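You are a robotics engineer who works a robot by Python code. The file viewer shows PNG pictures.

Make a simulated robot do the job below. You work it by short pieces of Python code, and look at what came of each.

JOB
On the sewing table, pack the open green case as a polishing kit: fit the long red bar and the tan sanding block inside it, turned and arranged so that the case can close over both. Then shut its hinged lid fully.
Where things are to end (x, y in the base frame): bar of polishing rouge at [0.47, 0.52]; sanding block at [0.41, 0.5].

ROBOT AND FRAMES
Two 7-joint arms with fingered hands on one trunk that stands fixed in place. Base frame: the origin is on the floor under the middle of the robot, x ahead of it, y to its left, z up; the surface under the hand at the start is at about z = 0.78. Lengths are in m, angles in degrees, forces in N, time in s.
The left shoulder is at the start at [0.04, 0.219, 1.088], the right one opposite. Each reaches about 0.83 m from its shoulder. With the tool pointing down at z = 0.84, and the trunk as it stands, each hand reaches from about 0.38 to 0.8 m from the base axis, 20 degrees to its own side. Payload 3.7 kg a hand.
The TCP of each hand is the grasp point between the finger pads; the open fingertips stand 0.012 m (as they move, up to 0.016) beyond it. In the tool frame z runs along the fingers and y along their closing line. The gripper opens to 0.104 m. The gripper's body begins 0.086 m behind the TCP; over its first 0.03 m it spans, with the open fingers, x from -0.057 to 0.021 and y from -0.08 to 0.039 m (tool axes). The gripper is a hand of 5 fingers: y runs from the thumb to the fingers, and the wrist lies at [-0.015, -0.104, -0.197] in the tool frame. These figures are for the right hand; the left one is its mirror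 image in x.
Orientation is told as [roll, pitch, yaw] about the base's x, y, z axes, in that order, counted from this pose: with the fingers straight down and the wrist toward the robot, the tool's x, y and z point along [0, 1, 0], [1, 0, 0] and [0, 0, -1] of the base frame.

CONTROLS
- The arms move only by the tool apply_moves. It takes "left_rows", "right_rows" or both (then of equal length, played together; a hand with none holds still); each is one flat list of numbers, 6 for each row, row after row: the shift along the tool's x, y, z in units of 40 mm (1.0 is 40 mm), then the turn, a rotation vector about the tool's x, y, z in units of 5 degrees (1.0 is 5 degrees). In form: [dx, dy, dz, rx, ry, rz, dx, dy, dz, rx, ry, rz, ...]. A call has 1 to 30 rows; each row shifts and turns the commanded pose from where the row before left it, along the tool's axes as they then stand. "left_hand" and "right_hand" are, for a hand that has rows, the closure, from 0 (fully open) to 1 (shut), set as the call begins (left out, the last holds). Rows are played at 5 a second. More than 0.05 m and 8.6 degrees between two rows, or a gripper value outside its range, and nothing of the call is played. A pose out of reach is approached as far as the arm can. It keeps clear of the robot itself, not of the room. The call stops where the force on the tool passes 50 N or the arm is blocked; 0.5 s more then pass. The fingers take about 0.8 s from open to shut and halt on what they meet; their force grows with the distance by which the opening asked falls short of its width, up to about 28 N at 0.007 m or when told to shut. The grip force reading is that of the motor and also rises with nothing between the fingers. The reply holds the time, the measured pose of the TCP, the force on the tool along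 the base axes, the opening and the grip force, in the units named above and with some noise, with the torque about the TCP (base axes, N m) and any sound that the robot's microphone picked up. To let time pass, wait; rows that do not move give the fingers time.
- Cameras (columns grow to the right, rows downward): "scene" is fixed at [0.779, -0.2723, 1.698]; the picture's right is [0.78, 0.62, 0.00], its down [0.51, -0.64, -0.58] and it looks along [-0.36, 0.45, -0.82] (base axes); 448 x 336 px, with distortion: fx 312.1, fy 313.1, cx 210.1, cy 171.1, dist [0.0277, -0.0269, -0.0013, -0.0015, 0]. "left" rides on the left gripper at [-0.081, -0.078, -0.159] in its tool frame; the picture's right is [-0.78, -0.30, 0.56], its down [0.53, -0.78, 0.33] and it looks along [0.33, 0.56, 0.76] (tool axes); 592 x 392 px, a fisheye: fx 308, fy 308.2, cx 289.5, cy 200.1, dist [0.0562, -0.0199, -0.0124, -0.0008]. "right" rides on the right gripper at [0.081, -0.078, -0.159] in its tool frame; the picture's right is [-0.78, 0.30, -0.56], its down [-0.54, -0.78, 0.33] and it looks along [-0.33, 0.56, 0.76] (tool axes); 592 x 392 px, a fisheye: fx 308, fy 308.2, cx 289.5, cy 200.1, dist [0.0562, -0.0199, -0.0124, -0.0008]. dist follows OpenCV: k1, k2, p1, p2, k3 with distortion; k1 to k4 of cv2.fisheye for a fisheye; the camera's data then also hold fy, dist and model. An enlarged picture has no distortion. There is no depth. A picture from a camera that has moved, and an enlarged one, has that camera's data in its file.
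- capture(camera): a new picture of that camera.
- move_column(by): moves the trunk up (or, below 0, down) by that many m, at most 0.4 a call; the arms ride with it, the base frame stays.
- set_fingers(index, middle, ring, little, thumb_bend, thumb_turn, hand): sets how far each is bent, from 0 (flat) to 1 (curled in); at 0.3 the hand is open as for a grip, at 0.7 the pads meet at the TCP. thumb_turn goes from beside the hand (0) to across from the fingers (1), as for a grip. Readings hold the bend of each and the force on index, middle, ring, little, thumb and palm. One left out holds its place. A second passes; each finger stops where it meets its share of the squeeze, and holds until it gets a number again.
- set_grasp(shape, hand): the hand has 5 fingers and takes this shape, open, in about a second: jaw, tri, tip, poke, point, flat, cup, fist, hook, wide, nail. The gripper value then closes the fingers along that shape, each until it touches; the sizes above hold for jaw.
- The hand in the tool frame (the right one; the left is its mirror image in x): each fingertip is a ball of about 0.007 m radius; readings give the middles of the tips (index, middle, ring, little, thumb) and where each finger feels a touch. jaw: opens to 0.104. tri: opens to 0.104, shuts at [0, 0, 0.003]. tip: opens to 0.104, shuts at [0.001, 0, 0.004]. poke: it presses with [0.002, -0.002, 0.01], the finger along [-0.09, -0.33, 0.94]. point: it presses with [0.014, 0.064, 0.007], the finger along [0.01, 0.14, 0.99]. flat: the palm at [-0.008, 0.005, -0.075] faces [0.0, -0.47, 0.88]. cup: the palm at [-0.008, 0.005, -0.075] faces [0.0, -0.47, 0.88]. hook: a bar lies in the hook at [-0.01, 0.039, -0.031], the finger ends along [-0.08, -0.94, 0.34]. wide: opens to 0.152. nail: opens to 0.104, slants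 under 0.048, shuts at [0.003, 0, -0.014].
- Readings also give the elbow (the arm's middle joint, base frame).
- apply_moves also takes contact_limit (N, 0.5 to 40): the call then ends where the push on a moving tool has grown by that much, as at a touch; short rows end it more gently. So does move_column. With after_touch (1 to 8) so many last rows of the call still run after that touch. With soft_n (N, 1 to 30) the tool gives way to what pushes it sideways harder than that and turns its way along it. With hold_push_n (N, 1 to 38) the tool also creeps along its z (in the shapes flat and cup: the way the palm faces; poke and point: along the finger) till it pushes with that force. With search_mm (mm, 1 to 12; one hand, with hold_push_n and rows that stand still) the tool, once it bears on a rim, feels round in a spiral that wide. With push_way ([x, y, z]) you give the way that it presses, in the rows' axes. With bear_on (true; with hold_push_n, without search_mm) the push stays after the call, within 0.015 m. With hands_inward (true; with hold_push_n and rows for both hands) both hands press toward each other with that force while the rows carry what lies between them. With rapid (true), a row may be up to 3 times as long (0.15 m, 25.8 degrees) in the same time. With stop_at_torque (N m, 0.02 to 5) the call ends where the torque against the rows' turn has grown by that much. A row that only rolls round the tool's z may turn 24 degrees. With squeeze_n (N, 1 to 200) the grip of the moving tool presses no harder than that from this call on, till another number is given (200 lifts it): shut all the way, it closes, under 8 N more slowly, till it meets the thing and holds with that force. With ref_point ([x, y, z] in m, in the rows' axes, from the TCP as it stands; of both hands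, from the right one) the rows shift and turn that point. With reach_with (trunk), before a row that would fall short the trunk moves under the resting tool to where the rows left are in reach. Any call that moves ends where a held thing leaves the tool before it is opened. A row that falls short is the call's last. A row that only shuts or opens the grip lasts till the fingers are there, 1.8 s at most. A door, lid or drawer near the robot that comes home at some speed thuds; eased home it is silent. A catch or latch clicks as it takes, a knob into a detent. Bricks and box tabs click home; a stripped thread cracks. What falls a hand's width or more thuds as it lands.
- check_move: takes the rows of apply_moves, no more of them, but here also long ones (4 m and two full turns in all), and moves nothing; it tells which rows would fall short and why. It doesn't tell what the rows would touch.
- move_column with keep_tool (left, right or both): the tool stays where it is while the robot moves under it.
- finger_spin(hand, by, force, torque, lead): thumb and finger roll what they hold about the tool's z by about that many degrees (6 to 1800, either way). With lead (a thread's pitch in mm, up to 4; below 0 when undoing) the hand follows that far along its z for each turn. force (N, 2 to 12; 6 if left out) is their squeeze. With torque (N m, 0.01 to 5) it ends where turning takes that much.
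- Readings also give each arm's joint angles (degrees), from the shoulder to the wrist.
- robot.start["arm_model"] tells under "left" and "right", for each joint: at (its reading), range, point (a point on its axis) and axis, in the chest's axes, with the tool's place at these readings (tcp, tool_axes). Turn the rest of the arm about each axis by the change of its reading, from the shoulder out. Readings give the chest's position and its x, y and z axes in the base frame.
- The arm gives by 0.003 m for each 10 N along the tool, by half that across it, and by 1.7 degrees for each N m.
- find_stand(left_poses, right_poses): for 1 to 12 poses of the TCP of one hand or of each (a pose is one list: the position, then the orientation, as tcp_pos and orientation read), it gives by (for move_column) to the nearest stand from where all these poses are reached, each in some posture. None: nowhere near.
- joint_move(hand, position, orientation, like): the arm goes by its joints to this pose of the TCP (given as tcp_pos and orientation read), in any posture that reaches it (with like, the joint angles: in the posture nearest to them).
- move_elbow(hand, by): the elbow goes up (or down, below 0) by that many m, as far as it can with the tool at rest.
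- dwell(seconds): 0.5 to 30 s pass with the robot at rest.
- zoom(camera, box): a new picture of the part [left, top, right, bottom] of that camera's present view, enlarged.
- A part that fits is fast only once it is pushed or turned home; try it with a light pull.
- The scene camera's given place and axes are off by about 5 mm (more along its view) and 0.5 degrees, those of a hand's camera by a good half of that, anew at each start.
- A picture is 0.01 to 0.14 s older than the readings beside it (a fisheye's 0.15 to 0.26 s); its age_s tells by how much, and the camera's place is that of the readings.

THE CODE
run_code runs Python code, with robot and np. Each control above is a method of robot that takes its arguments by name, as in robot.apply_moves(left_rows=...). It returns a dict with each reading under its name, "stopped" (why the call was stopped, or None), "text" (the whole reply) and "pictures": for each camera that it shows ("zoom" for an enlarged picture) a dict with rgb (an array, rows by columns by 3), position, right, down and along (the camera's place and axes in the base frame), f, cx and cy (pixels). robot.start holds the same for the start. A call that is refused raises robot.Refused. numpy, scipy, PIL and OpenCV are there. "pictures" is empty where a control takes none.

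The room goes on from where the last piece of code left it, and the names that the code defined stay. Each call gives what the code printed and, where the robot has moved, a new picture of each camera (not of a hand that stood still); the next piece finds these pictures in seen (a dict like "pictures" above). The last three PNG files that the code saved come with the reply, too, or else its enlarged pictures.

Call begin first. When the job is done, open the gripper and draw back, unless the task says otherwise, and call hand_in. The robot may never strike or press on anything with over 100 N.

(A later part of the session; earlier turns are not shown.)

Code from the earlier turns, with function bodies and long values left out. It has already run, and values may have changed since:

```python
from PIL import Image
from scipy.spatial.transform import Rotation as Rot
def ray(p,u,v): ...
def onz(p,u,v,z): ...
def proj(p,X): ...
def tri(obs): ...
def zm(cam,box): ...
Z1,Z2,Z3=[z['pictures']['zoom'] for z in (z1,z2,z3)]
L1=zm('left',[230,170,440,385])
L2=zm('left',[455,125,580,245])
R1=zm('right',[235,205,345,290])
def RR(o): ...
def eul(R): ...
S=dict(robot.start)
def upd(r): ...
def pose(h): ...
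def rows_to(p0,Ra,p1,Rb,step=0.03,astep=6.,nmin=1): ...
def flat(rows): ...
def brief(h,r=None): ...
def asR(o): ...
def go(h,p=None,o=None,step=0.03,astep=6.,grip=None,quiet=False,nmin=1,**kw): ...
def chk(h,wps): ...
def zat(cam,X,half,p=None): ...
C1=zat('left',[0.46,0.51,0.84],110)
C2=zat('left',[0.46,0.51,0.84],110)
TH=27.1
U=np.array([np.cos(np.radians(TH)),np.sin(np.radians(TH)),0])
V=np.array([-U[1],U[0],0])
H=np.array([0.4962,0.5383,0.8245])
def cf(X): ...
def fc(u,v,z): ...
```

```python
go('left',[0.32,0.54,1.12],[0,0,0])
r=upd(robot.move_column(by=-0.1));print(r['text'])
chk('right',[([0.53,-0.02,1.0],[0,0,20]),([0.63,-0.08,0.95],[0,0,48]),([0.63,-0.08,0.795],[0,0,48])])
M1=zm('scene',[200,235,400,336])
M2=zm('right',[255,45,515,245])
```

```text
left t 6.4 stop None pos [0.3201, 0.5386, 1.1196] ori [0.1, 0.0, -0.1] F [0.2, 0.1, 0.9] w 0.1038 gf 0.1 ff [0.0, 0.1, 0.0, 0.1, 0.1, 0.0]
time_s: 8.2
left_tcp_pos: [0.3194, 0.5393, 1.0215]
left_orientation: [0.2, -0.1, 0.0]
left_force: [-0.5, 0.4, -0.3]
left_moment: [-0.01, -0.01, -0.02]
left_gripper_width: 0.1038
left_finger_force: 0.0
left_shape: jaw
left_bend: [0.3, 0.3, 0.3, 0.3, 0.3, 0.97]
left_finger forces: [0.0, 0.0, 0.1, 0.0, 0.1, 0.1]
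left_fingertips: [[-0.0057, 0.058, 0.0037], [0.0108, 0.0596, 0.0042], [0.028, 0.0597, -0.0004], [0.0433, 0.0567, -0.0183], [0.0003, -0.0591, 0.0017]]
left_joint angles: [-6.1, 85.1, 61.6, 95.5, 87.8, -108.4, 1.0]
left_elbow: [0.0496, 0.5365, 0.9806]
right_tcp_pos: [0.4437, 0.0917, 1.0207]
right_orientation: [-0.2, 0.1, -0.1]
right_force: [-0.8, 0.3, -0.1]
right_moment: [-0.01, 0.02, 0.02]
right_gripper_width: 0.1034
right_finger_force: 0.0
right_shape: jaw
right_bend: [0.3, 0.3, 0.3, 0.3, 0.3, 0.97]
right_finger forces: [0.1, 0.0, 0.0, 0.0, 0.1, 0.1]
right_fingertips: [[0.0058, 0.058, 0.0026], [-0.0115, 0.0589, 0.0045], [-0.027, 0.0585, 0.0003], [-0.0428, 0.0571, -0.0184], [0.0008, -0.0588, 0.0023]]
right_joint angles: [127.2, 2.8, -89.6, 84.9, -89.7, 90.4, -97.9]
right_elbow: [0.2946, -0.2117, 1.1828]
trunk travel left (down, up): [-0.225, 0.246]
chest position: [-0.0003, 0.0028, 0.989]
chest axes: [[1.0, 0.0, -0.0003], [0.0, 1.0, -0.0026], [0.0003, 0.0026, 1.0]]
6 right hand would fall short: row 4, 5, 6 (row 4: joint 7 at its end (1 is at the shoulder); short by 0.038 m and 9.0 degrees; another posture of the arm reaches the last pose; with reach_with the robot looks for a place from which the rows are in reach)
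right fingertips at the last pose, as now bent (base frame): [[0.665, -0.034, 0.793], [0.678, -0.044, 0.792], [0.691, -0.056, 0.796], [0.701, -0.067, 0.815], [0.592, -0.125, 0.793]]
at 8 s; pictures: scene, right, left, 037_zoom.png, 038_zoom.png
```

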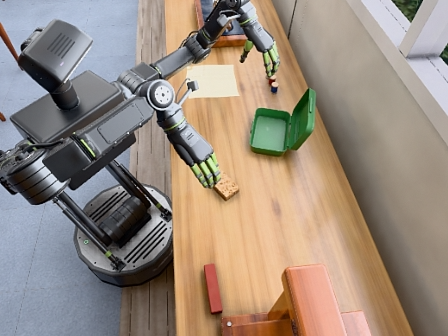

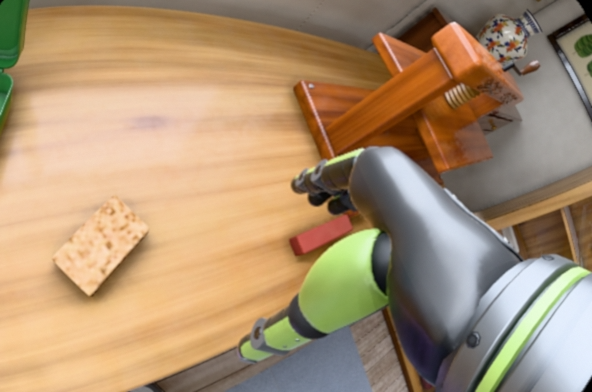

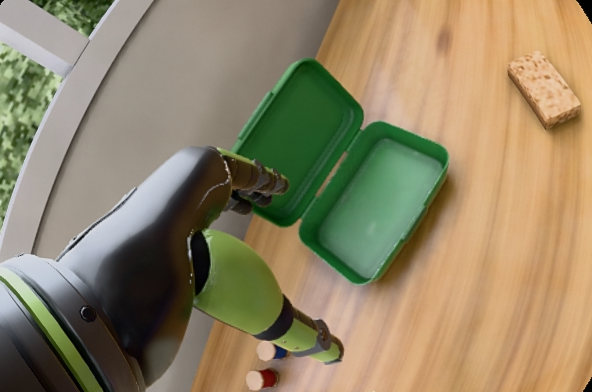

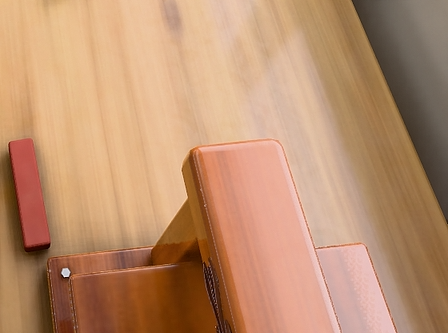

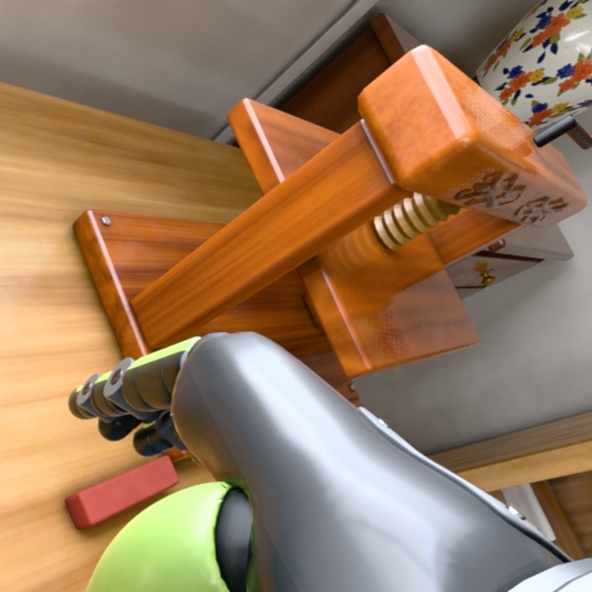

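```python
print('beam',tri([(M1,190,150),(M2,470,140)]),tri([(M1,280,140),(M2,420,45)]))
print('base',tri([(M1,49,257),(R1,432,205)]))
print('platen',tri([(M1,365,243),(M2,244,97)]))
print('platen near',onz(M2,363,372,0.93),onz(M1,70,275,0.93))
AM=robot.start['arm_model']
def fk(h,q,chest=None):
    m=AM[h];T=np.eye(4);pts=[]
    for i in range(7):
        a=np.array(m['axis'][i]);a=a/np.linalg.norm(a);p=np.array(m['point'][i])
        pts.append(T[:3,:3]@p+T[:3,3])
        R=Rot.from_rotvec(a*np.radians(q[i]-m['at'][i])).as_matrix()
        Ti=np.eye(4);Ti[:3,:3]=R;Ti[:3,3]=p-R@p;T=T@Ti
    c=np.array(S['chest position'] if chest is None else chest)
    return T[:3,:3]@m['tcp']+T[:3,3]+c,T[:3,:3]@np.array(m['tool_axes']).T,np.array(pts)+c
print(fk('right',S['right_joint angles']),pose('right'))
from scipy.optimize import least_squares
def iks(h,p,o,n=40,chest=None,seed=0):
    Rt=asR(o);rg=np.array(AM[h]['range']);rng=np.random.default_rng(seed);out=[]
    def f(q):
        P,R,_=fk(h,q,chest);return np.r_[(P-p)*10,Rot.from_matrix(R@Rt.T).as_rotvec()]
    for i in range(n):
        s=least_squares(f,rng.uniform(rg[:,0],rg[:,1]),bounds=(rg[:,0],rg[:,1]),max_nfev=60)
        if s.cost<1e-6: out.append((round(float(np.min(np.minimum(s.x-rg[:,0],rg[:,1]-s.x))),1),s.x.round(0),fk(h,s.x,chest)[2][3].round(3)))
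    return sorted(out,key=lambda t:-t[0])
for s in iks('right',np.array([0.63,-0.08,0.795]),[0,0,48],30): print(s)
```

```text
beam (array([ 0.771 , -0.0406,  1.1245]), [0.00038645657628905015, 0.00038645657628911834]) (array([0.8245, 0.0112, 1.1253]), [0.0010436799089718917, 0.0010436799089718633])
base (array([ 0.698 , -0.125 ,  0.7912]), [0.003350815267419846, 0.003350815267419655])
platen (array([0.9431, 0.0394, 0.9901]), [2.3556533453114813e-06, 2.355653345329338e-06])
platen near [ 0.8457 -0.2482  0.93  ] [ 0.7388 -0.1457  0.93  ]
(array([0.4423, 0.0879, 1.0229]), array([[-0.0005,  1.    , -0.0014],
       [ 1.    ,  0.0005,  0.003 ],
       [ 0.003 , -0.0014, -1.    ]]), array([[ 0.0387, -0.1504,  0.9893],
       [ 0.0387, -0.2189,  0.9891],
       [ 0.1144, -0.2237,  1.0466],
       [ 0.2916, -0.215 ,  1.1815],
       [ 0.3172, -0.1249,  1.202 ],
       [ 0.3382,  0.0723,  1.2202],
       [ 0.3712,  0.0724,  1.1762]])) (array([0.4437, 0.0917, 1.0207]), array([[ 0.0017,  1.    , -0.0018],
       [ 1.    , -0.0017, -0.0035],
       [-0.0035, -0.0017, -1.    ]]))
(48.2, array([ 84.,  25., -78.,  65.,  87., -60., -10.]), array([ 0.333, -0.336,  0.963]))
(47.2, array([ 80.,  24., -70.,  65.,  81., -64., -11.]), array([ 0.332, -0.332,  0.945]))
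(41.6, array([ 72.,  20., -52.,  65.,  68., -73., -13.]), array([ 0.331, -0.311,  0.905]))
(24.7, array([ 60.,   4., -17.,  65.,  38., -90., -26.]), array([ 0.323, -0.233,  0.849]))
(16.2, array([ 110.,   19., -130.,   65.,  -42.,   35.,  156.]), array([ 0.329, -0.308,  1.082]))
(8.3, array([ 104.,   23., -117.,   65.,  -59.,   41.,  164.]), array([ 0.331, -0.326,  1.052]))
at 8 s; pictures: none, as the robot has not moved
```

```python
sol=iks('right',np.array([0.44,0.0,1.03]),[0,0,35],30)
for s in sol: print(s)
q0=np.array(S['right_joint angles'])
cands=[s for s in sol if s[1][4]>0 and s[1][5]<0]
q1=cands[0][1]
for t in np.linspace(0,1,11):
    P,R,pts=fk('right',q0+(q1-q0)*t);print(P.round(3),pts[3].round(3))
```

```text
(39.5, array([123.,  27., -86.,  99.,  98., -76.,  42.]), array([ 0.283, -0.344,  1.149]))
(34.3, array([ 123.,   27.,  -86.,   99.,  -82.,   75., -138.]), array([ 0.283, -0.344,  1.15 ]))
(34.2, array([ 123.,   27.,  -86.,   99.,  -81.,   75., -138.]), array([ 0.282, -0.344,  1.151]))
(27.7, array([111.,  24., -70.,  99.,  89., -87.,  43.]), array([ 0.313, -0.333,  1.102]))
(24.3, array([ 146.,   23., -115.,   99.,  120.,  -54.,   34.]), array([ 0.214, -0.325,  1.232]))
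(17.8, array([102.,  20., -58.,  99.,  81., -97.,  42.]), array([ 0.333, -0.313,  1.063]))
(5.1, array([  92.,   13.,  -44.,   99.,   70., -110.,   39.]), array([ 0.35 , -0.275,  1.015]))
(4.3, array([  92.,   12.,  -43.,   99.,   69., -111.,   38.]), array([ 0.351, -0.272,  1.012]))
(0.6, array([  89.,    9.,  -39.,   99., -115.,  114., -143.]), array([ 0.354, -0.257,  1.   ]))
[0.442 0.088 1.023] [ 0.292 -0.215  1.182]
[0.384 0.154 1.025] [ 0.293 -0.228  1.18 ]
[0.334 0.207 1.073] [ 0.294 -0.242  1.178]
[0.317 0.236 1.149] [ 0.294 -0.255  1.175]
[0.341 0.237 1.225] [ 0.294 -0.268  1.172]
[0.399 0.214 1.272] [ 0.293 -0.282  1.169]
[0.467 0.175 1.274] [ 0.292 -0.295  1.166]
[0.518 0.128 1.231] [ 0.29  -0.308  1.162]
[0.533 0.081 1.16 ] [ 0.288 -0.321  1.158]
[0.505 0.037 1.085] [ 0.286 -0.333  1.153]
[ 0.44  -0.005  1.028] [ 0.282 -0.346  1.149]
at 8 s; pictures: none, as the robot has not moved
```

```python
r=upd(robot.joint_move(hand='right',position=[0.44,0.0,1.03],orientation=[0,0,35],like=[123,27,-86,99,98,-76,42]))
brief('right',r);print(r['right_joint angles'],r['right_elbow'])
chk('right',[([0.55,-0.05,0.95],[0,0,48]),([0.63,-0.08,0.88],[0,0,48]),([0.63,-0.08,0.795],[0,0,48])])
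```

```text
right t 13.8 stop None pos [0.4391, 0.0005, 1.0296] ori [-0.1, 0.0, 35.0] F [-0.4, -1.0, 0.6] w 0.1037 gf 0.1 ff [0.1, 0.0, 0.0, 0.1, 0.0, 0.1]
[120.7, 26.8, -82.3, 99.1, 96.4, -78.0, 42.7] [0.2896, -0.3433, 1.1416]
6 every row is in reach
right fingertips at the last pose, as now bent (base frame): [[0.665, -0.033, 0.792], [0.678, -0.044, 0.791], [0.691, -0.055, 0.795], [0.701, -0.067, 0.814], [0.591, -0.124, 0.793]]
at 14 s; pictures: scene, right
```

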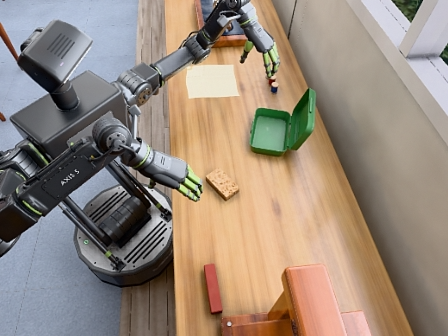

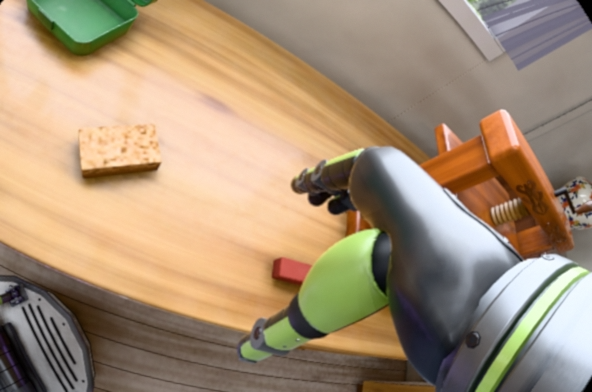

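```python
go('right',[0.58,-0.13,0.93],[0,0,48])
robot.dwell(seconds=0.5)
B1=zat('right',[0.63,-0.08,0.8],85)
go('right',[0.63,-0.08,0.89],[0,0,48])
robot.dwell(seconds=0.5)
B2=zat('right',[0.63,-0.08,0.8],95)
print(S['right_joint angles'],S['right_elbow'])
```

```text
right t 16.0 stop None pos [0.5802, -0.13, 0.9318] ori [0.1, -0.2, 47.8] F [1.3, -0.3, -0.4] w 0.1037 gf 0.2 ff [0.0, 0.0, 0.0, 0.0, 0.0, 0.1]
right t 17.7 stop None pos [0.6304, -0.0818, 0.8884] ori [-0.2, 0.2, 48.2] F [-0.8, 0.0, 0.0] w 0.1037 gf 0.0 ff [0.0, 0.0, 0.1, 0.0, 0.0, 0.1]
[98.4, 24.4, -85.1, 62.3, 99.3, -64.5, -10.7] [0.3344, -0.3284, 1.0268]
at 18 s; pictures: scene, right, 046_zoom.png, 050_zoom.png
```

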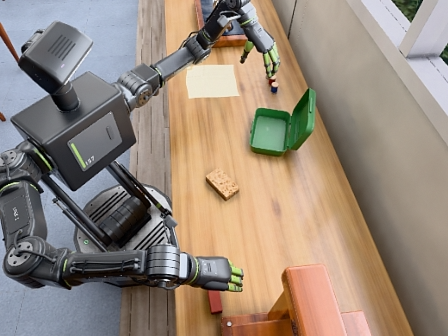

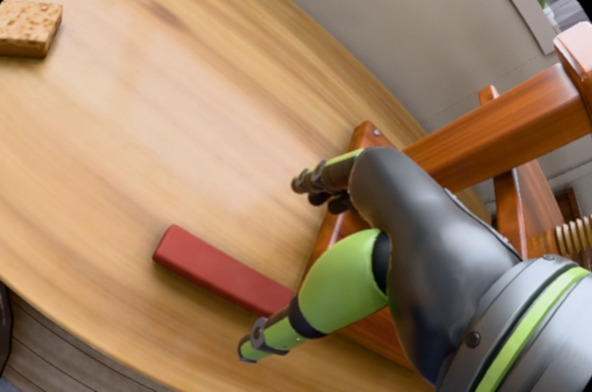

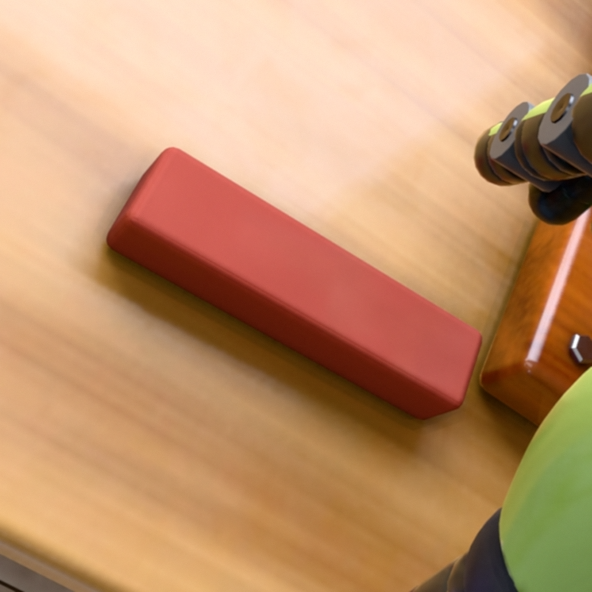

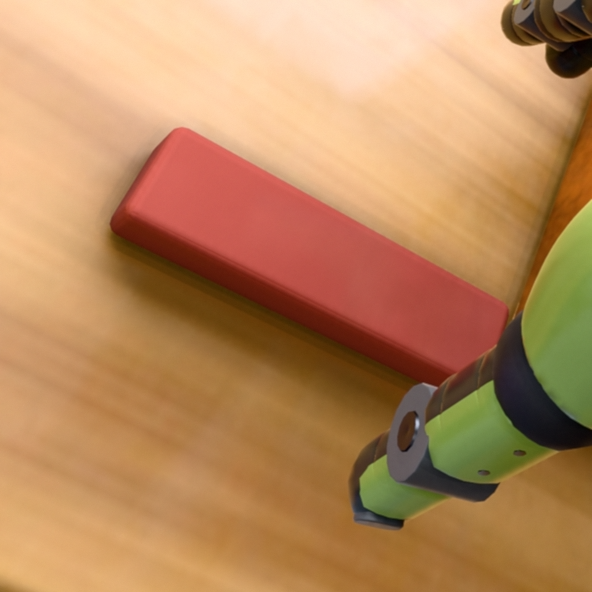

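```python
P=[tri([(R1,166,300),(B1,174,146),(B2,183,125)]),tri([(R1,199,383),(B1,130,220),(B2,130,212)]),tri([(R1,420,194),(B1,483,335),(B2,511,306)]),tri([(R1,450,263),(B1,461,406)])]
for p in P: print(p)
print('bottom',tri([(R1,167,394),(B1,105,243),(B2,108,228)]))
Q=np.array([p[0] for p in P]);print(Q.mean(0))
d=(Q[2]+Q[3]-Q[0]-Q[1])/2;print(np.linalg.norm(d),np.degrees(np.arctan2(d[1],d[0])),np.linalg.norm(Q[0]-Q[1]))
chk('right',[([0.53,0.0,0.88],[0,0,20]),([0.52,0.03,0.795],[0,0,0])])
for y in (0,-10,-20,10):
    s=iks('left',np.array([0.52,0.05,0.795]),[0,0,y],10);print(y,s[:2])
print(S['left_joint angles'])
```

```text
(array([ 0.5937, -0.0283,  0.8029]), [0.0009826718746873027, 0.0012251088356316643, 0.001341158639114942])
(array([ 0.5737, -0.0508,  0.8033]), [0.0014842162818426378, 0.0012571134533125318, 0.0014571188163632481])
(array([ 0.6877, -0.1123,  0.8058]), [0.0008458868368982061, 0.0009612191675511533, 0.0016253882850412738])
(array([ 0.6669, -0.1328,  0.8078]), [0.0004718160536058321, 0.00047181605360578925])
bottom (array([ 0.5724, -0.0509,  0.7815]), [0.0005694167838474006, 0.0011925162971295575, 0.0013420756866408758])
[ 0.6305 -0.0811  0.8049]
0.125183131777013 -41.5477156307411 0.0301590731760971
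4 every row is in reach
right fingertips at the last pose, as now bent (base frame): [[0.578, 0.038, 0.792], [0.579, 0.021, 0.791], [0.579, 0.004, 0.795], [0.577, -0.011, 0.814], [0.461, 0.032, 0.793]]
0 [(39.5, array([ 103.,   26., -105.,  104., -119.,   72.,  -94.]), array([0.328, 0.339, 1.048])), (25.1, array([  81.,   26.,  -78.,  104., -132.,   90., -106.]), array([0.33 , 0.342, 0.945]))]
-10 [(38.9, array([ 103.,   29., -105.,  105., -118.,   66., -105.]), array([0.321, 0.354, 1.045])), (38.9, array([ 100.,   29., -101.,  105., -119.,   68., -106.]), array([0.322, 0.357, 1.033]))]
-20 [(39.3, array([ 103.,   31., -105.,  105., -115.,   58., -116.]), array([0.315, 0.366, 1.045])), (38.6, array([  81.,   32.,  -77.,  105., -125.,   76., -127.]), array([0.317, 0.368, 0.946]))]
10 [(36.6, array([ 108.,   21., -110.,  103., -115.,   75.,  -82.]), array([0.33 , 0.316, 1.072])), (36.2, array([ 103.,   23., -105.,  103., -118.,   79.,  -84.]), array([0.333, 0.323, 1.051]))]
[-6.0, 85.6, 61.6, 95.0, 88.0, -108.5, 0.9]
at 18 s; pictures: scene
```

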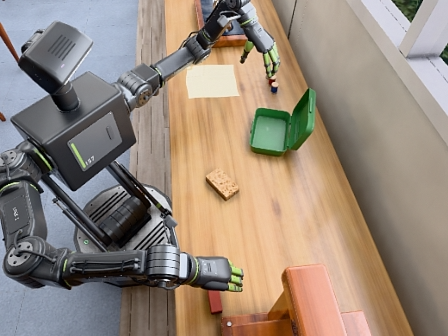

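```python
go('right',[0.6305,-0.081,0.84],[0,0,48.5],grip=0.35)
go('right',[0.6305,-0.081,0.798],[0,0,48.5],step=0.01,contact_limit=6)
r=upd(robot.apply_moves(right_rows=[0]*6*4,right_hand=1.0,squeeze_n=14));print(r['text'])
```

```text
right t 19.0 stop None pos [0.6309, -0.0783, 0.8387] ori [0.1, 0.1, 48.4] F [-0.8, -1.0, 0.7] w 0.0663 gf 0.0 ff [0.1, 0.0, 0.0, 0.0, 0.1, 0.0]
right t 20.9 stop None pos [0.6283, -0.0819, 0.7976] ori [0.2, 0.1, 48.4] F [-0.1, 0.5, 0.2] w 0.0699 gf 0.1 ff [0.0, 0.1, 0.1, 0.0, 0.1, 0.0]
time_s: 23.7
left_tcp_pos: [0.3212, 0.5394, 1.0186]
left_orientation: [0.2, -0.1, 0.0]
left_force: [0.0, 0.0, 0.7]
left_mean force: [-0.15, 0.15, -0.18]
left_moment: [-0.02, -0.02, 0.0]
left_gripper_width: 0.1038
left_finger_force: 0.0
left_shape: jaw
left_bend: [0.3, 0.3, 0.3, 0.3, 0.3, 0.97]
left_finger forces: [0.0, 0.0, 0.0, 0.0, 0.1, 0.0]
left_fingertips: [[-0.0057, 0.058, 0.0037], [0.0108, 0.0596, 0.0042], [0.028, 0.0597, -0.0004], [0.0433, 0.0567, -0.0183], [0.0003, -0.0591, 0.0017]]
left_joint angles: [-6.2, 84.6, 61.5, 95.7, 87.6, -108.4, 0.8]
left_elbow: [0.0459, 0.5366, 0.9795]
right_tcp_pos: [0.6283, -0.0818, 0.7977]
right_orientation: [0.1, 0.1, 48.4]
right_force: [0.9, 0.1, -0.4]
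right_mean force: [0.17, -0.01, 0.21]
right_moment: [-0.02, -0.06, 0.05]
right_gripper_width: 0.0267
right_finger_force: 13.6
right_shape: jaw
right_bend: [0.61, 0.62, 0.62, 0.65, 0.58, 1.0]
right_finger forces: [8.5, 1.8, 2.3, 1.2, 13.1, 0.0]
right_fingertips: [[0.0058, 0.019, 0.0037], [-0.0118, 0.0194, 0.0026], [-0.0276, 0.0182, 0.0003], [-0.0429, 0.0163, -0.0125], [0.0012, -0.023, 0.0033]]
right_touch: [[0.006, 0.0141, 0.0038], [-0.0109, 0.0134, 0.0032], [-0.0273, 0.0124, 0.0017], [-0.0425, 0.0132, -0.0099], [0.0019, -0.0185, 0.0033]]
right_joint angles: [89.0, 26.6, -86.8, 66.4, 94.5, -55.6, -10.4]
right_elbow: [0.3319, -0.3441, 0.9875]
right joints allow a turn about the tool's z of: [130.0, -40.0]
trunk travel left (down, up): [-0.225, 0.246]
chest position: [0.0002, 0.0023, 0.9899]
chest axes: [[1.0, 0.0, -0.0011], [0.0, 1.0, -0.0017], [0.0011, 0.0017, 1.0]]
at 24 s; pictures: scene, right
```

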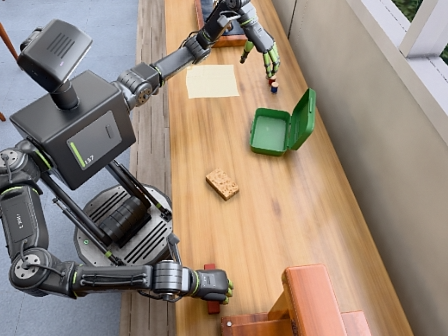

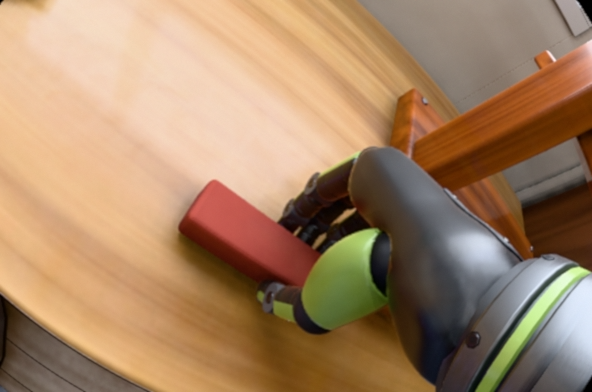

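```python
go('right',[0.6283,-0.0818,0.87],step=0.012)
for ch in (0.99,1.04,1.09):
  c=np.array([0,0.003,ch]);print('chest',ch)
  for nm,p,o in [('case bar',fc(-0.045,0,0.8),[0,0,27]),('case bar hi',fc(-0.07,0,0.9),[0,0,27]),('relay',np.array([0.55,0.12,0.797]),[0,0,-10]),('block end',np.array([0.436,0.209,0.797]),[0,0,-12]),('case block end',fc(-0.094,0,0.8),[0,0,-63])]:
    s=iks('left',p,o,10,chest=c);print(nm,[(a,b.tolist()) for a,b,_ in s[:3]])
```

```text
right t 25.5 stop None pos [0.6298, -0.0821, 0.8717] ori [0.2, 0.1, 48.3] F [-1.2, 0.0, -3.4] w 0.0245 gf 14.0 ff [8.2, 1.4, 2.3, 0.9, 12.9, 0.0]
chest 0.99
case bar [(38.5, [50.0, 88.0, -48.0, 103.0, -117.0, 65.0, -134.0]), (36.9, [22.0, 85.0, -17.0, 103.0, -118.0, 68.0, -135.0]), (15.9, [-50.0, 92.0, 50.0, 103.0, 65.0, -63.0, 48.0])]
case bar hi [(36.3, [8.0, 111.0, -5.0, 105.0, -96.0, 60.0, -133.0]), (33.3, [-33.0, 92.0, 51.0, 105.0, -109.0, 80.0, -138.0]), (9.0, [-3.0, 138.0, -20.0, 105.0, -70.0, 30.0, -138.0])]
relay [(42.1, [91.0, 39.0, -91.0, 102.0, -120.0, 68.0, -121.0]), (39.5, [104.0, 38.0, -108.0, 102.0, -115.0, 59.0, -116.0]), (23.4, [59.0, 29.0, -47.0, 102.0, 40.0, -92.0, 39.0])]
block end [(14.9, [68.0, 63.0, -63.0, 129.0, -123.0, 78.0, -128.0]), (13.9, [127.0, 58.0, -133.0, 129.0, 62.0, -51.0, 69.0]), (11.9, [35.0, 40.0, -20.0, 129.0, 44.0, -103.0, 32.0])]
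case block end [(20.0, [-46.0, 99.0, 39.0, 76.0, -46.0, 75.0, 101.0]), (6.8, [30.0, 60.0, 8.0, 76.0, 88.0, -108.0, -66.0]), (3.6, [31.0, 57.0, 12.0, 76.0, 85.0, -111.0, -66.0])]
chest 1.04
case bar [(41.9, [68.0, 88.0, -75.0, 102.0, -121.0, 57.0, -128.0]), (27.8, [-38.0, 94.0, 27.0, 102.0, 61.0, -53.0, 54.0]), (0.0, [-37.0, 146.0, -25.0, 102.0, -8.0, -6.0, 172.0])]
case bar hi [(36.3, [-27.0, 88.0, 38.0, 108.0, -113.0, 75.0, -135.0]), (24.7, [-41.0, 89.0, 53.0, 108.0, 67.0, -74.0, 45.0]), (20.5, [-4.0, 127.0, -17.0, 108.0, -92.0, 34.0, -124.0])]
relay [(39.3, [90.0, 38.0, -99.0, 101.0, -125.0, 61.0, -116.0]), (39.0, [89.0, 39.0, -98.0, 101.0, -125.0, 62.0, -116.0]), (32.7, [74.0, 38.0, -77.0, 101.0, -131.0, 72.0, -125.0])]
block end [(15.7, [44.0, 58.0, -47.0, 128.0, -133.0, 80.0, -134.0]), (15.7, [76.0, 65.0, -84.0, 128.0, -130.0, 66.0, -122.0]), (15.7, [80.0, 65.0, -89.0, 128.0, 50.0, -65.0, 60.0])]
case block end [(25.1, [-41.0, 105.0, 16.0, 75.0, -31.0, 64.0, 89.0]), (20.1, [-45.0, 102.0, 25.0, 75.0, 144.0, -66.0, -88.0]), (10.2, [122.0, 29.0, 137.0, 75.0, -121.0, -77.0, -143.0])]
chest 1.09
case bar [(44.1, [6.0, 76.0, -11.0, 100.0, 50.0, -60.0, 47.0]), (38.1, [70.0, 86.0, -87.0, 100.0, -126.0, 49.0, -123.0]), (37.9, [60.0, 86.0, -76.0, 100.0, -126.0, 50.0, -123.0])]
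case bar hi [(35.3, [-25.0, 86.0, 29.0, 109.0, -119.0, 69.0, -133.0]), (35.3, [-1.0, 109.0, -14.0, 109.0, -109.0, 46.0, -121.0]), (35.3, [13.0, 98.0, -18.0, 109.0, -114.0, 58.0, -126.0])]
relay [(33.3, [46.0, 27.0, -46.0, 99.0, 30.0, -82.0, 36.0]), (32.5, [83.0, 38.0, -99.0, 99.0, -131.0, 58.0, -114.0]), (27.2, [69.0, 37.0, -79.0, 99.0, -137.0, 67.0, -124.0])]
block end [(18.2, [35.0, 56.0, -46.0, 126.0, -141.0, 75.0, -135.0]), (18.2, [68.0, 64.0, -85.0, 126.0, -139.0, 62.0, -119.0]), (3.3, [116.0, 51.0, -144.0, 126.0, -144.0, 43.0, -90.0])]
case block end [(23.4, [18.0, 62.0, 1.0, 73.0, 94.0, -92.0, -75.0]), (16.1, [-50.0, 113.0, 7.0, 73.0, -12.0, 56.0, 74.0]), (7.2, [-59.0, 104.0, 29.0, 73.0, -30.0, 60.0, 85.0])]
at 26 s; pictures: scene, right
```

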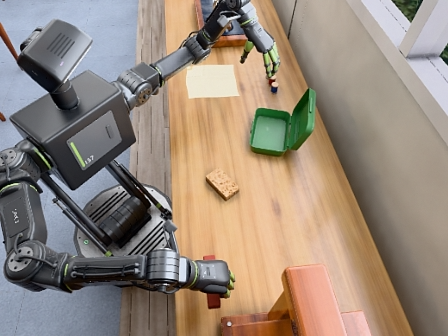

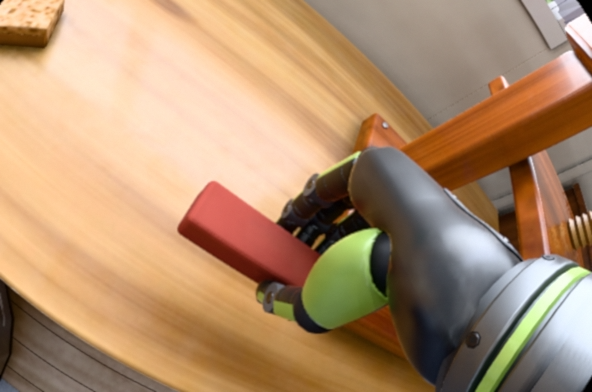

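```python
c=chk('right',[([0.56,0.06,0.87],[0,0,12]),([0.56,0.06,0.795],[0,0,12])])
print([(a,b.tolist()) for a,b,_ in iks('left',np.array([0.56,0.06,0.797]),[0,0,12],14)[:6]])
if 'every row' in c['text']:
    go('right',[0.56,0.06,0.86],[0,0,12],step=0.02,astep=4)
    go('right',[0.56,0.06,0.812],[0,0,12],step=0.012)
    r=upd(robot.dwell(seconds=0.8));print(r['right_mean force'] if 'right_mean force' in r else r['right_force'])
    go('right',[0.56,0.06,0.792],[0,0,12],step=0.002,contact_limit=3)
```

```text
4 every row is in reach
right fingertips at the last pose, as now bent (base frame): [[0.576, 0.069, 0.789], [0.581, 0.053, 0.791], [0.582, 0.037, 0.793], [0.584, 0.021, 0.806], [0.536, 0.056, 0.791]]
[(35.9, [98.0, 22.0, -100.0, 94.0, -120.0, 79.0, -91.0]), (30.8, [92.0, 23.0, -93.0, 94.0, -125.0, 84.0, -95.0]), (23.4, [83.0, 22.0, -80.0, 94.0, -133.0, 92.0, -101.0]), (22.4, [82.0, 22.0, -78.0, 94.0, 46.0, -93.0, 78.0]), (7.5, [58.0, 9.0, -44.0, 94.0, 16.0, -108.0, 54.0]), (1.3, [129.0, 2.0, -146.0, 94.0, 90.0, -41.0, 100.0])]
right t 27.9 stop None pos [0.5595, 0.0602, 0.8591] ori [0.0, -0.2, 12.1] F [0.5, -0.1, -0.7] w 0.0246 gf 14.1 ff [8.2, 1.5, 2.7, 1.3, 13.8, 0.0]
right t 29.2 stop None pos [0.5601, 0.0592, 0.8126] ori [0.0, -0.2, 12.2] F [0.0, -0.2, -0.9] w 0.0245 gf 13.8 ff [8.2, 1.6, 2.7, 1.3, 13.8, 0.0]
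[0.04, 0.22, -1.47]
right t 32.4 stop stopped in row 9 (right hand): the force on the tool changed by as much as was asked; the commanded pose now lies on the row's line, as far along as the tool got pos [0.5599, 0.0604, 0.7992] ori [0.1, -0.2, 12.2] F [-0.2, -1.3, -1.8] w 0.0246 gf 13.9 ff [8.4, 1.5, 2.0, 1.1, 12.9, 0.0]
at 32 s; pictures: scene, right
```

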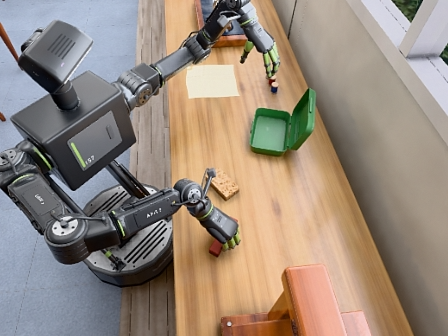

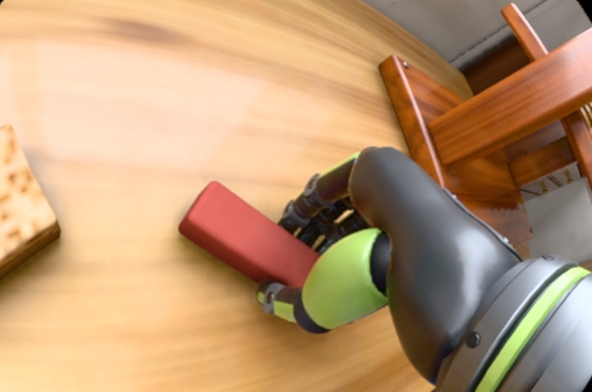

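```python
def mf(h,t=0.6):
    r=upd(robot.dwell(seconds=t));return np.array(r.get(h+'_mean force',r[h+'_force']))
def rel(h,d,n=1,**kw):
    R=pose(h)[1];row=list(R.T@np.array(d,float)/n/0.04)+[0,0,0]
    r=upd(robot.apply_moves(**{h+'_rows':flat([row]*n)},**kw));return r
for i in range(4):
    f=mf('right');print(f,S['right_tcp_pos'])
    if f[2]>-0.3: break
    rel('right',[0,0,-0.0008])
r=upd(robot.apply_moves(right_rows=[0]*6*4,right_hand=0.35));brief('right',r)
go('right',[0.56,0.06,0.90],[0,0,12],step=0.015)
robot.dwell(seconds=0.5)
B3=zat('right',[0.56,0.06,0.8],95)
chk('right',[([0.46,-0.15,1.0],[0,0,12]),([0.40,-0.30,1.02],[0,0,0])])
```

```text
[ 0.15  0.03 -1.84] [0.56, 0.0604, 0.7991]
[ 0.19  0.05 -0.39] [0.5594, 0.0602, 0.7989]
[-0.14 -0.92  1.79] [0.5594, 0.0602, 0.7987]
right t 37.1 stop None pos [0.5596, 0.0603, 0.7988] ori [0.1, -0.2, 12.2] F [0.1, 0.8, 0.6] w 0.0672 gf 0.1 ff [0.0, 0.1, 0.0, 0.0, 0.1, 0.0]
right t 39.0 stop None pos [0.5616, 0.0599, 0.8989] ori [-0.3, 0.3, 11.6] F [0.5, 0.0, 0.0] w 0.0672 gf 0.1 ff [0.0, 0.1, 0.0, 0.1, 0.0, 0.0]
7 every row is in reach
right fingertips at the last pose, as now bent (base frame): [[0.442, -0.294, 1.014], [0.442, -0.311, 1.014], [0.443, -0.327, 1.017], [0.444, -0.343, 1.031], [0.359, -0.301, 1.015]]
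at 39 s; pictures: scene, right, 075_zoom.png
```

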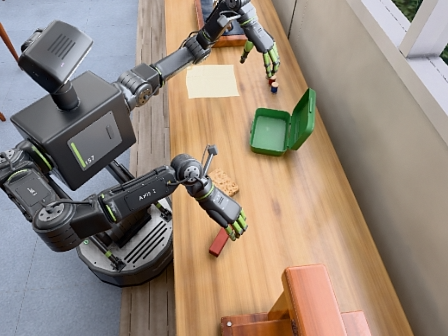

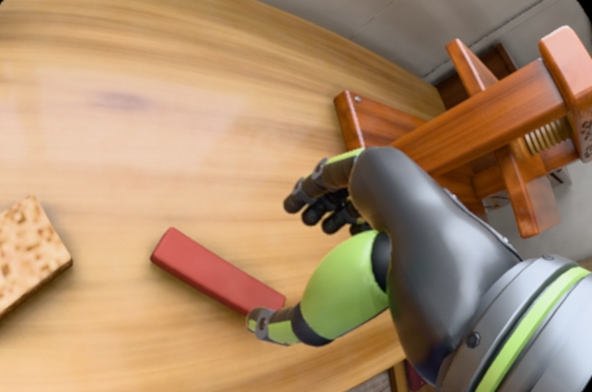

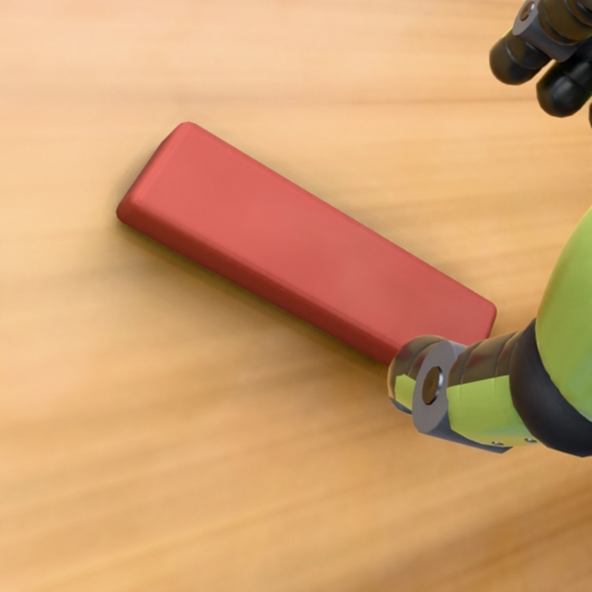

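```python
print([onz(B3,*q,0.805) for q in [(190,119),(133,200),(499,305)]])
go('right',[0.50,-0.05,1.0],[0,0,12])
go('right',[0.42,-0.30,1.02],[0,0,0])
chk('left',[([0.40,0.32,1.02],[0,0,0]),([0.55,0.09,0.92],[0,0,12]),([0.56,0.06,0.797],[0,0,12]),([0.56,0.06,0.9],[0,0,12]),([0.44,0.35,0.92],[0,0,27]),(fc(-0.07,0,0.9),[0,0,27]),(fc(-0.05,0,0.8),[0,0,27])])
```

```text
[array([0.5627, 0.1241, 0.805 ]), array([0.5334, 0.1195, 0.805 ]), array([ 0.5843, -0.0008,  0.805 ])]
right t 41.8 stop None pos [0.5002, -0.0498, 0.9989] ori [0.1, 0.1, 12.1] F [-0.1, -0.4, 0.5] w 0.0672 gf 0.1 ff [0.1, 0.0, 0.0, 0.0, 0.0, 0.0]
right t 44.1 stop None pos [0.4208, -0.3019, 1.0208] ori [0.2, -0.3, 0.5] F [-0.4, 0.9, -0.6] w 0.0672 gf 0.1 ff [0.0, 0.1, 0.0, 0.1, 0.0, 0.0]
19 left hand would fall short: row 7, 8, 9, 10, 11, 12 (row 7: joint 1, 2 at its end (1 is at the shoulder); short by 0.038 m and 1.0 degrees; another posture of the arm reaches the last pose; with reach_with the robot looks for a place from which the rows are in reach)
left fingertips at the last pose, as now bent (base frame): [[0.507, 0.537, 0.796], [0.5, 0.553, 0.795], [0.493, 0.569, 0.799], [0.484, 0.581, 0.818], [0.4, 0.49, 0.797]]
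at 44 s; pictures: scene, right
```

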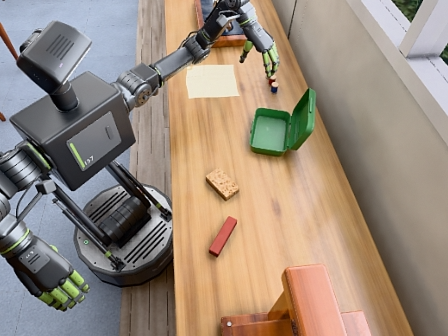

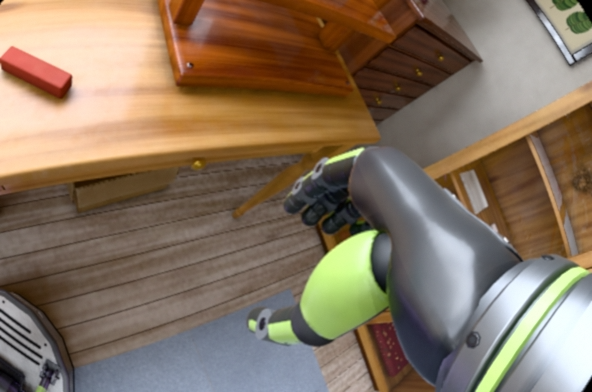

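```python
print(S['left_joint angles'])
sol=iks('left',np.array([0.47,0.22,1.02]),[0,0,0],30)
for s in sol: print(s)
q0=np.array(S['left_joint angles'])
cands=[s for s in sol if s[1][4]>0 and s[1][5]<0 and s[1][1]<90]
q1=cands[0][1]
for t in np.linspace(0,1,11):
    P,R,pts=fk('left',q0+(q1-q0)*t);print(P.round(3),pts[3].round(3))
```

```text
[-6.1, 85.3, 61.5, 95.0, 87.9, -108.4, 0.7]
(22.2, array([119.,  53., -82., 106.,  86., -93.,  53.]), array([0.22 , 0.457, 1.092]))
(19.4, array([115.,  52., -76., 106.,  84., -96.,  53.]), array([0.228, 0.455, 1.081]))
(13.8, array([ 107.,   50.,  -66.,  106., -100.,  101., -128.]), array([0.244, 0.45 , 1.058]))
(10.4, array([-22., 137.,  45., 106., 107., -64.,  50.]), array([0.142, 0.425, 1.205]))
(10.0, array([ -21.,  137.,   44.,  106.,  -72.,   63., -130.]), array([0.14 , 0.423, 1.208]))
(4.2, array([  95.,   45.,  -50.,  106.,   72., -111.,   50.]), array([0.27 , 0.432, 1.022]))
(4.1, array([-62., 128.,  99., 106.,  85., -93.,  53.]), array([0.222, 0.457, 1.089]))
(3.8, array([  95.,   45.,  -49.,  106.,   72., -111.,   49.]), array([0.271, 0.432, 1.021]))
(3.3, array([-15., 144.,  33., 106., 116., -54.,  46.]), array([0.121, 0.396, 1.237]))
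(2.8, array([  94.,   45.,  -47.,  106., -109.,  112., -131.]), array([0.274, 0.429, 1.017]))
[0.319 0.536 1.023] [0.047 0.535 0.979]
[0.335 0.523 1.001] [0.056 0.534 0.961]
[0.357 0.501 0.983] [0.071 0.531 0.946]
[0.382 0.469 0.972] [0.093 0.526 0.936]
[0.408 0.43  0.968] [0.119 0.52  0.934]
[0.43  0.387 0.972] [0.147 0.513 0.941]
[0.448 0.342 0.98 ] [0.173 0.504 0.956]
[0.459 0.299 0.99 ] [0.196 0.493 0.981]
[0.466 0.262 1.001] [0.213 0.482 1.013]
[0.468 0.236 1.011] [0.221 0.471 1.05 ]
[0.469 0.223 1.02 ] [0.218 0.458 1.091]
at 44 s; pictures: none, as the robot has not moved
```

```python
r=upd(robot.move_column(by=0.06))
r=upd(robot.joint_move(hand='left',position=[0.47,0.22,1.08],orientation=[0,0,0],like=[119,53,-82,106,86,-93,53]))
brief('left',r);print(r['left_joint angles'],r['left_elbow'])
chk('left',[([0.55,0.09,0.92],[0,0,12]),([0.56,0.06,0.797],[0,0,12]),([0.56,0.06,0.9],[0,0,12]),([0.44,0.35,0.92],[0,0,27]),(fc(-0.07,0,0.9),[0,0,27]),(fc(-0.05,0,0.8),[0,0,27])])
```

```text
left t 50.6 stop None pos [0.4698, 0.2216, 1.08] ori [-0.2, 0.2, 0.1] F [0.2, 0.1, 0.6] w 0.1038 gf 0.0 ff [0.1, 0.0, 0.0, 0.1, 0.0, 0.0]
[116.3, 52.2, -78.3, 106.1, 84.8, -94.9, 53.3] [0.2247, 0.4552, 1.1451]
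15 every row is in reach
left fingertips at the last pose, as now bent (base frame): [[0.508, 0.536, 0.798], [0.501, 0.552, 0.797], [0.494, 0.567, 0.801], [0.485, 0.579, 0.82], [0.401, 0.488, 0.799]]
at 51 s; pictures: scene, right, left
```

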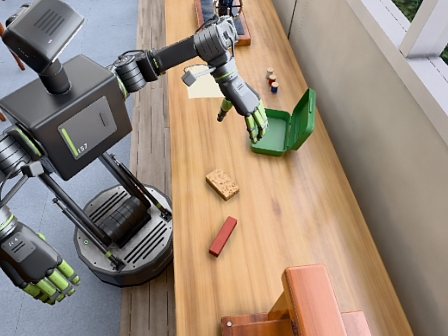

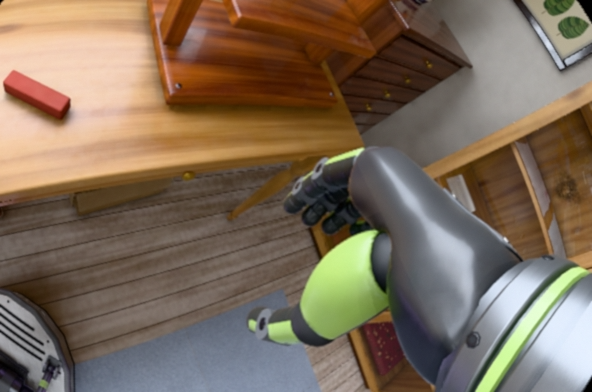

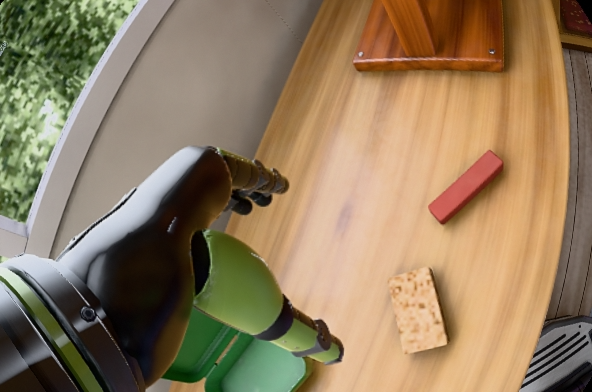

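```python
K1=zat('left',[0.436,0.209,0.8],60)
go('left',[0.55,0.10,0.91],[0,0,10],step=0.025)
robot.dwell(seconds=0.5)
B4=zat('left',[0.56,0.06,0.8],95)
print(S['left_joint angles'],S['left_elbow'])
```

```text
left t 52.9 stop None pos [0.5518, 0.0993, 0.9092] ori [0.5, -0.1, 9.8] F [-0.2, 0.3, 0.1] w 0.1038 gf 0.0 ff [0.0, 0.0, 0.1, 0.1, 0.1, 0.0]
[99.3, 30.2, -91.4, 99.3, 61.8, -85.2, 79.8] [0.321, 0.3623, 1.0943]
at 53 s; pictures: scene, left, 087_zoom.png, 091_zoom.png
```

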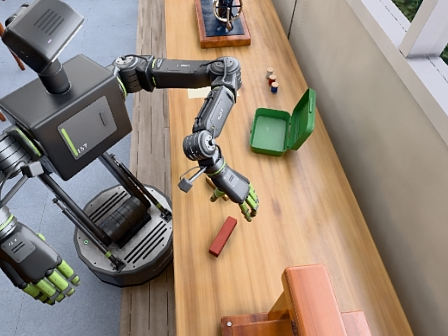

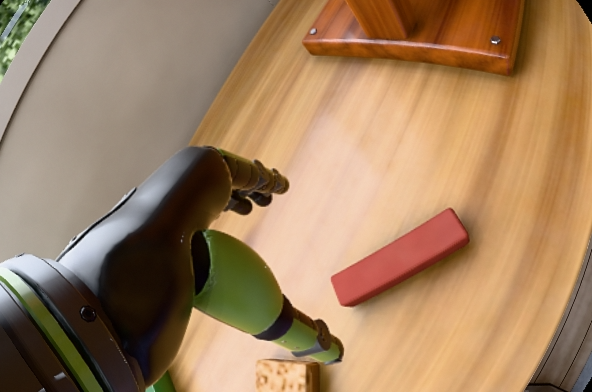

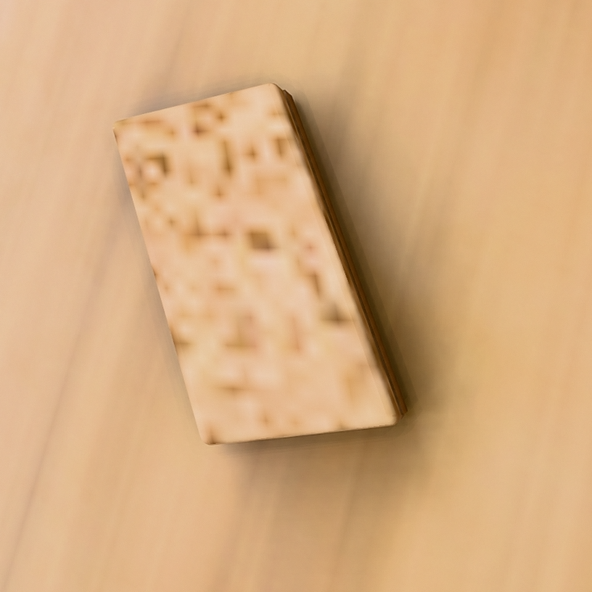

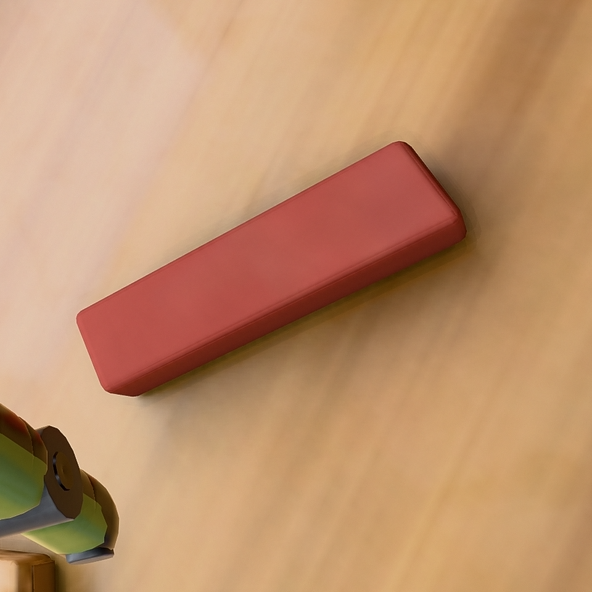

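```python
Q=np.array([onz(B4,*q,0.805) for q in [(402,138),(461,216),(104,393),(74,315)]]);print(Q,Q.mean(0))
d=(Q[2]+Q[3]-Q[0]-Q[1])/2;yb=np.degrees(np.arctan2(d[1],d[0]))-90;print(np.linalg.norm(d),yb)
KB=[tri([(K1,*a),(L2,*b)]) for a,b in zip([(276,81),(399,424),(205,445),(112,123)],[(240,170),(395,385),(203,437),(87,229)])]
for k in KB: print(k)
cb=Q.mean(0)
go('left',[cb[0],cb[1],0.84],[0,0,yb],grip=0.35,step=0.02)
robot.dwell(seconds=0.5);upd(robot.dwell(seconds=0.5))
go('left',[cb[0],cb[1],0.7995],[0,0,yb],step=0.01,contact_limit=6)
r=upd(robot.apply_moves(left_rows=[0]*6*4,left_hand=1.0,squeeze_n=14));brief('left',r);print(r['left_fingertips'],r['left_touch'])
```

```text
[[ 0.5811 -0.001   0.805 ]
 [ 0.5519 -0.0058  0.805 ]
 [ 0.5299  0.121   0.805 ]
 [ 0.5597  0.1258  0.805 ]] [0.5556 0.06   0.805 ]
0.12866767961933007 9.71119433889858
(array([0.4816, 0.1695, 0.8075]), [0.0006440777824198909, 0.0006440777824200298])
(array([0.3755, 0.1928, 0.8094]), [3.088110032923048e-05, 3.0881100329291585e-05])
(array([0.388 , 0.2521, 0.8065]), [2.0674483605390795e-05, 2.0674483605493357e-05])
(array([0.4937, 0.2291, 0.8082]), [0.0006694464090975017, 0.0006694464090974181])
left t 54.7 stop None pos [0.5556, 0.0575, 0.84] ori [-0.3, 0.1, 9.8] F [0.0, -0.4, 0.5] w 0.0693 gf 0.1 ff [0.0, 0.0, 0.0, 0.0, 0.0, 0.0]
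left t 57.9 stop None pos [0.5554, 0.0621, 0.7995] ori [0.0, -0.3, 9.8] F [0.5, -0.1, 1.1] w 0.0697 gf 0.0 ff [0.0, 0.0, 0.0, 0.0, 0.0, 0.0]
left t 60.6 stop None pos [0.5555, 0.0621, 0.7995] ori [0.1, -0.3, 9.8] F [0.5, -0.3, 0.3] w 0.0246 gf 14.1 ff [8.8, 2.1, 2.6, 0.7, 13.6, 0.0]
[[-0.0064, 0.0196, 0.0039], [0.0114, 0.0182, 0.0032], [0.0272, 0.0181, 0.0001], [0.0431, 0.0155, -0.0122], [-0.001, -0.023, 0.0028]] [[-0.0062, 0.0146, 0.0044], [0.0107, 0.0132, 0.0036], [0.0268, 0.0135, 0.0013], [0.042, 0.0124, -0.0088], [-0.0004, -0.0181, 0.003]]
at 61 s; pictures: scene, left
```

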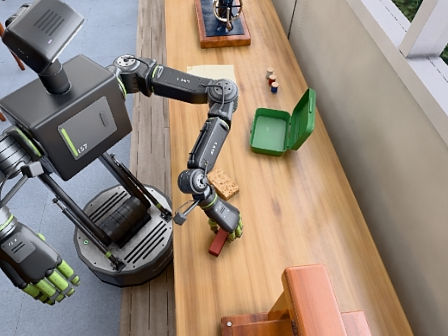

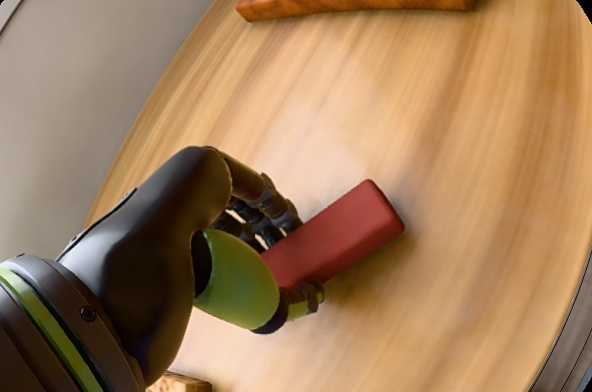

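```python
go('left',[0.5555,0.062,0.89],step=0.012)
go('left',[0.45,0.35,0.90],[0,0,TH],step=0.025,astep=4)
go('left',fc(-0.065,-0.002,0.89),[0,0,TH],step=0.02)
go('left',fc(-0.065,-0.002,0.85),[0,0,TH],step=0.01)
print(mf('left'),S['left_joint angles'],S['left_elbow'],cf(S['left_tcp_pos']))
G1=zat('scene',fc(-0.05,0,0.87),42)
G2=zat('left',fc(-0.06,0,0.82),150)
```

```text
left t 62.7 stop None pos [0.556, 0.0608, 0.8896] ori [0.0, -0.3, 9.8] F [0.4, -0.5, -2.0] w 0.0245 gf 13.9 ff [8.7, 2.0, 2.3, 1.4, 14.0, 0.1]
left t 66.4 stop None pos [0.4505, 0.352, 0.8992] ori [0.0, 0.0, 27.0] F [-0.8, 0.0, -1.1] w 0.0245 gf 14.1 ff [8.7, 2.2, 1.8, 1.7, 14.3, 0.1]
left t 68.6 stop None pos [0.4383, 0.5059, 0.8909] ori [-0.1, 0.0, 27.0] F [-0.3, -1.1, -1.9] w 0.0246 gf 13.8 ff [9.1, 1.6, 1.7, 1.1, 13.1, 0.0]
left t 70.1 stop None pos [0.4393, 0.5067, 0.8496] ori [-0.1, 0.0, 27.0] F [0.4, -0.1, -1.5] w 0.0246 gf 14.0 ff [9.1, 1.8, 1.7, 1.2, 13.3, 0.0]
[ 0.33 -0.09 -1.93] [90.2, 91.4, -90.3, 107.9, 62.5, -64.0, 50.1] [0.0507, 0.5361, 1.0454] [-0.0651 -0.0023  0.8497]
at 71 s; pictures: scene, left, 105_zoom.png, 107_zoom.png
```

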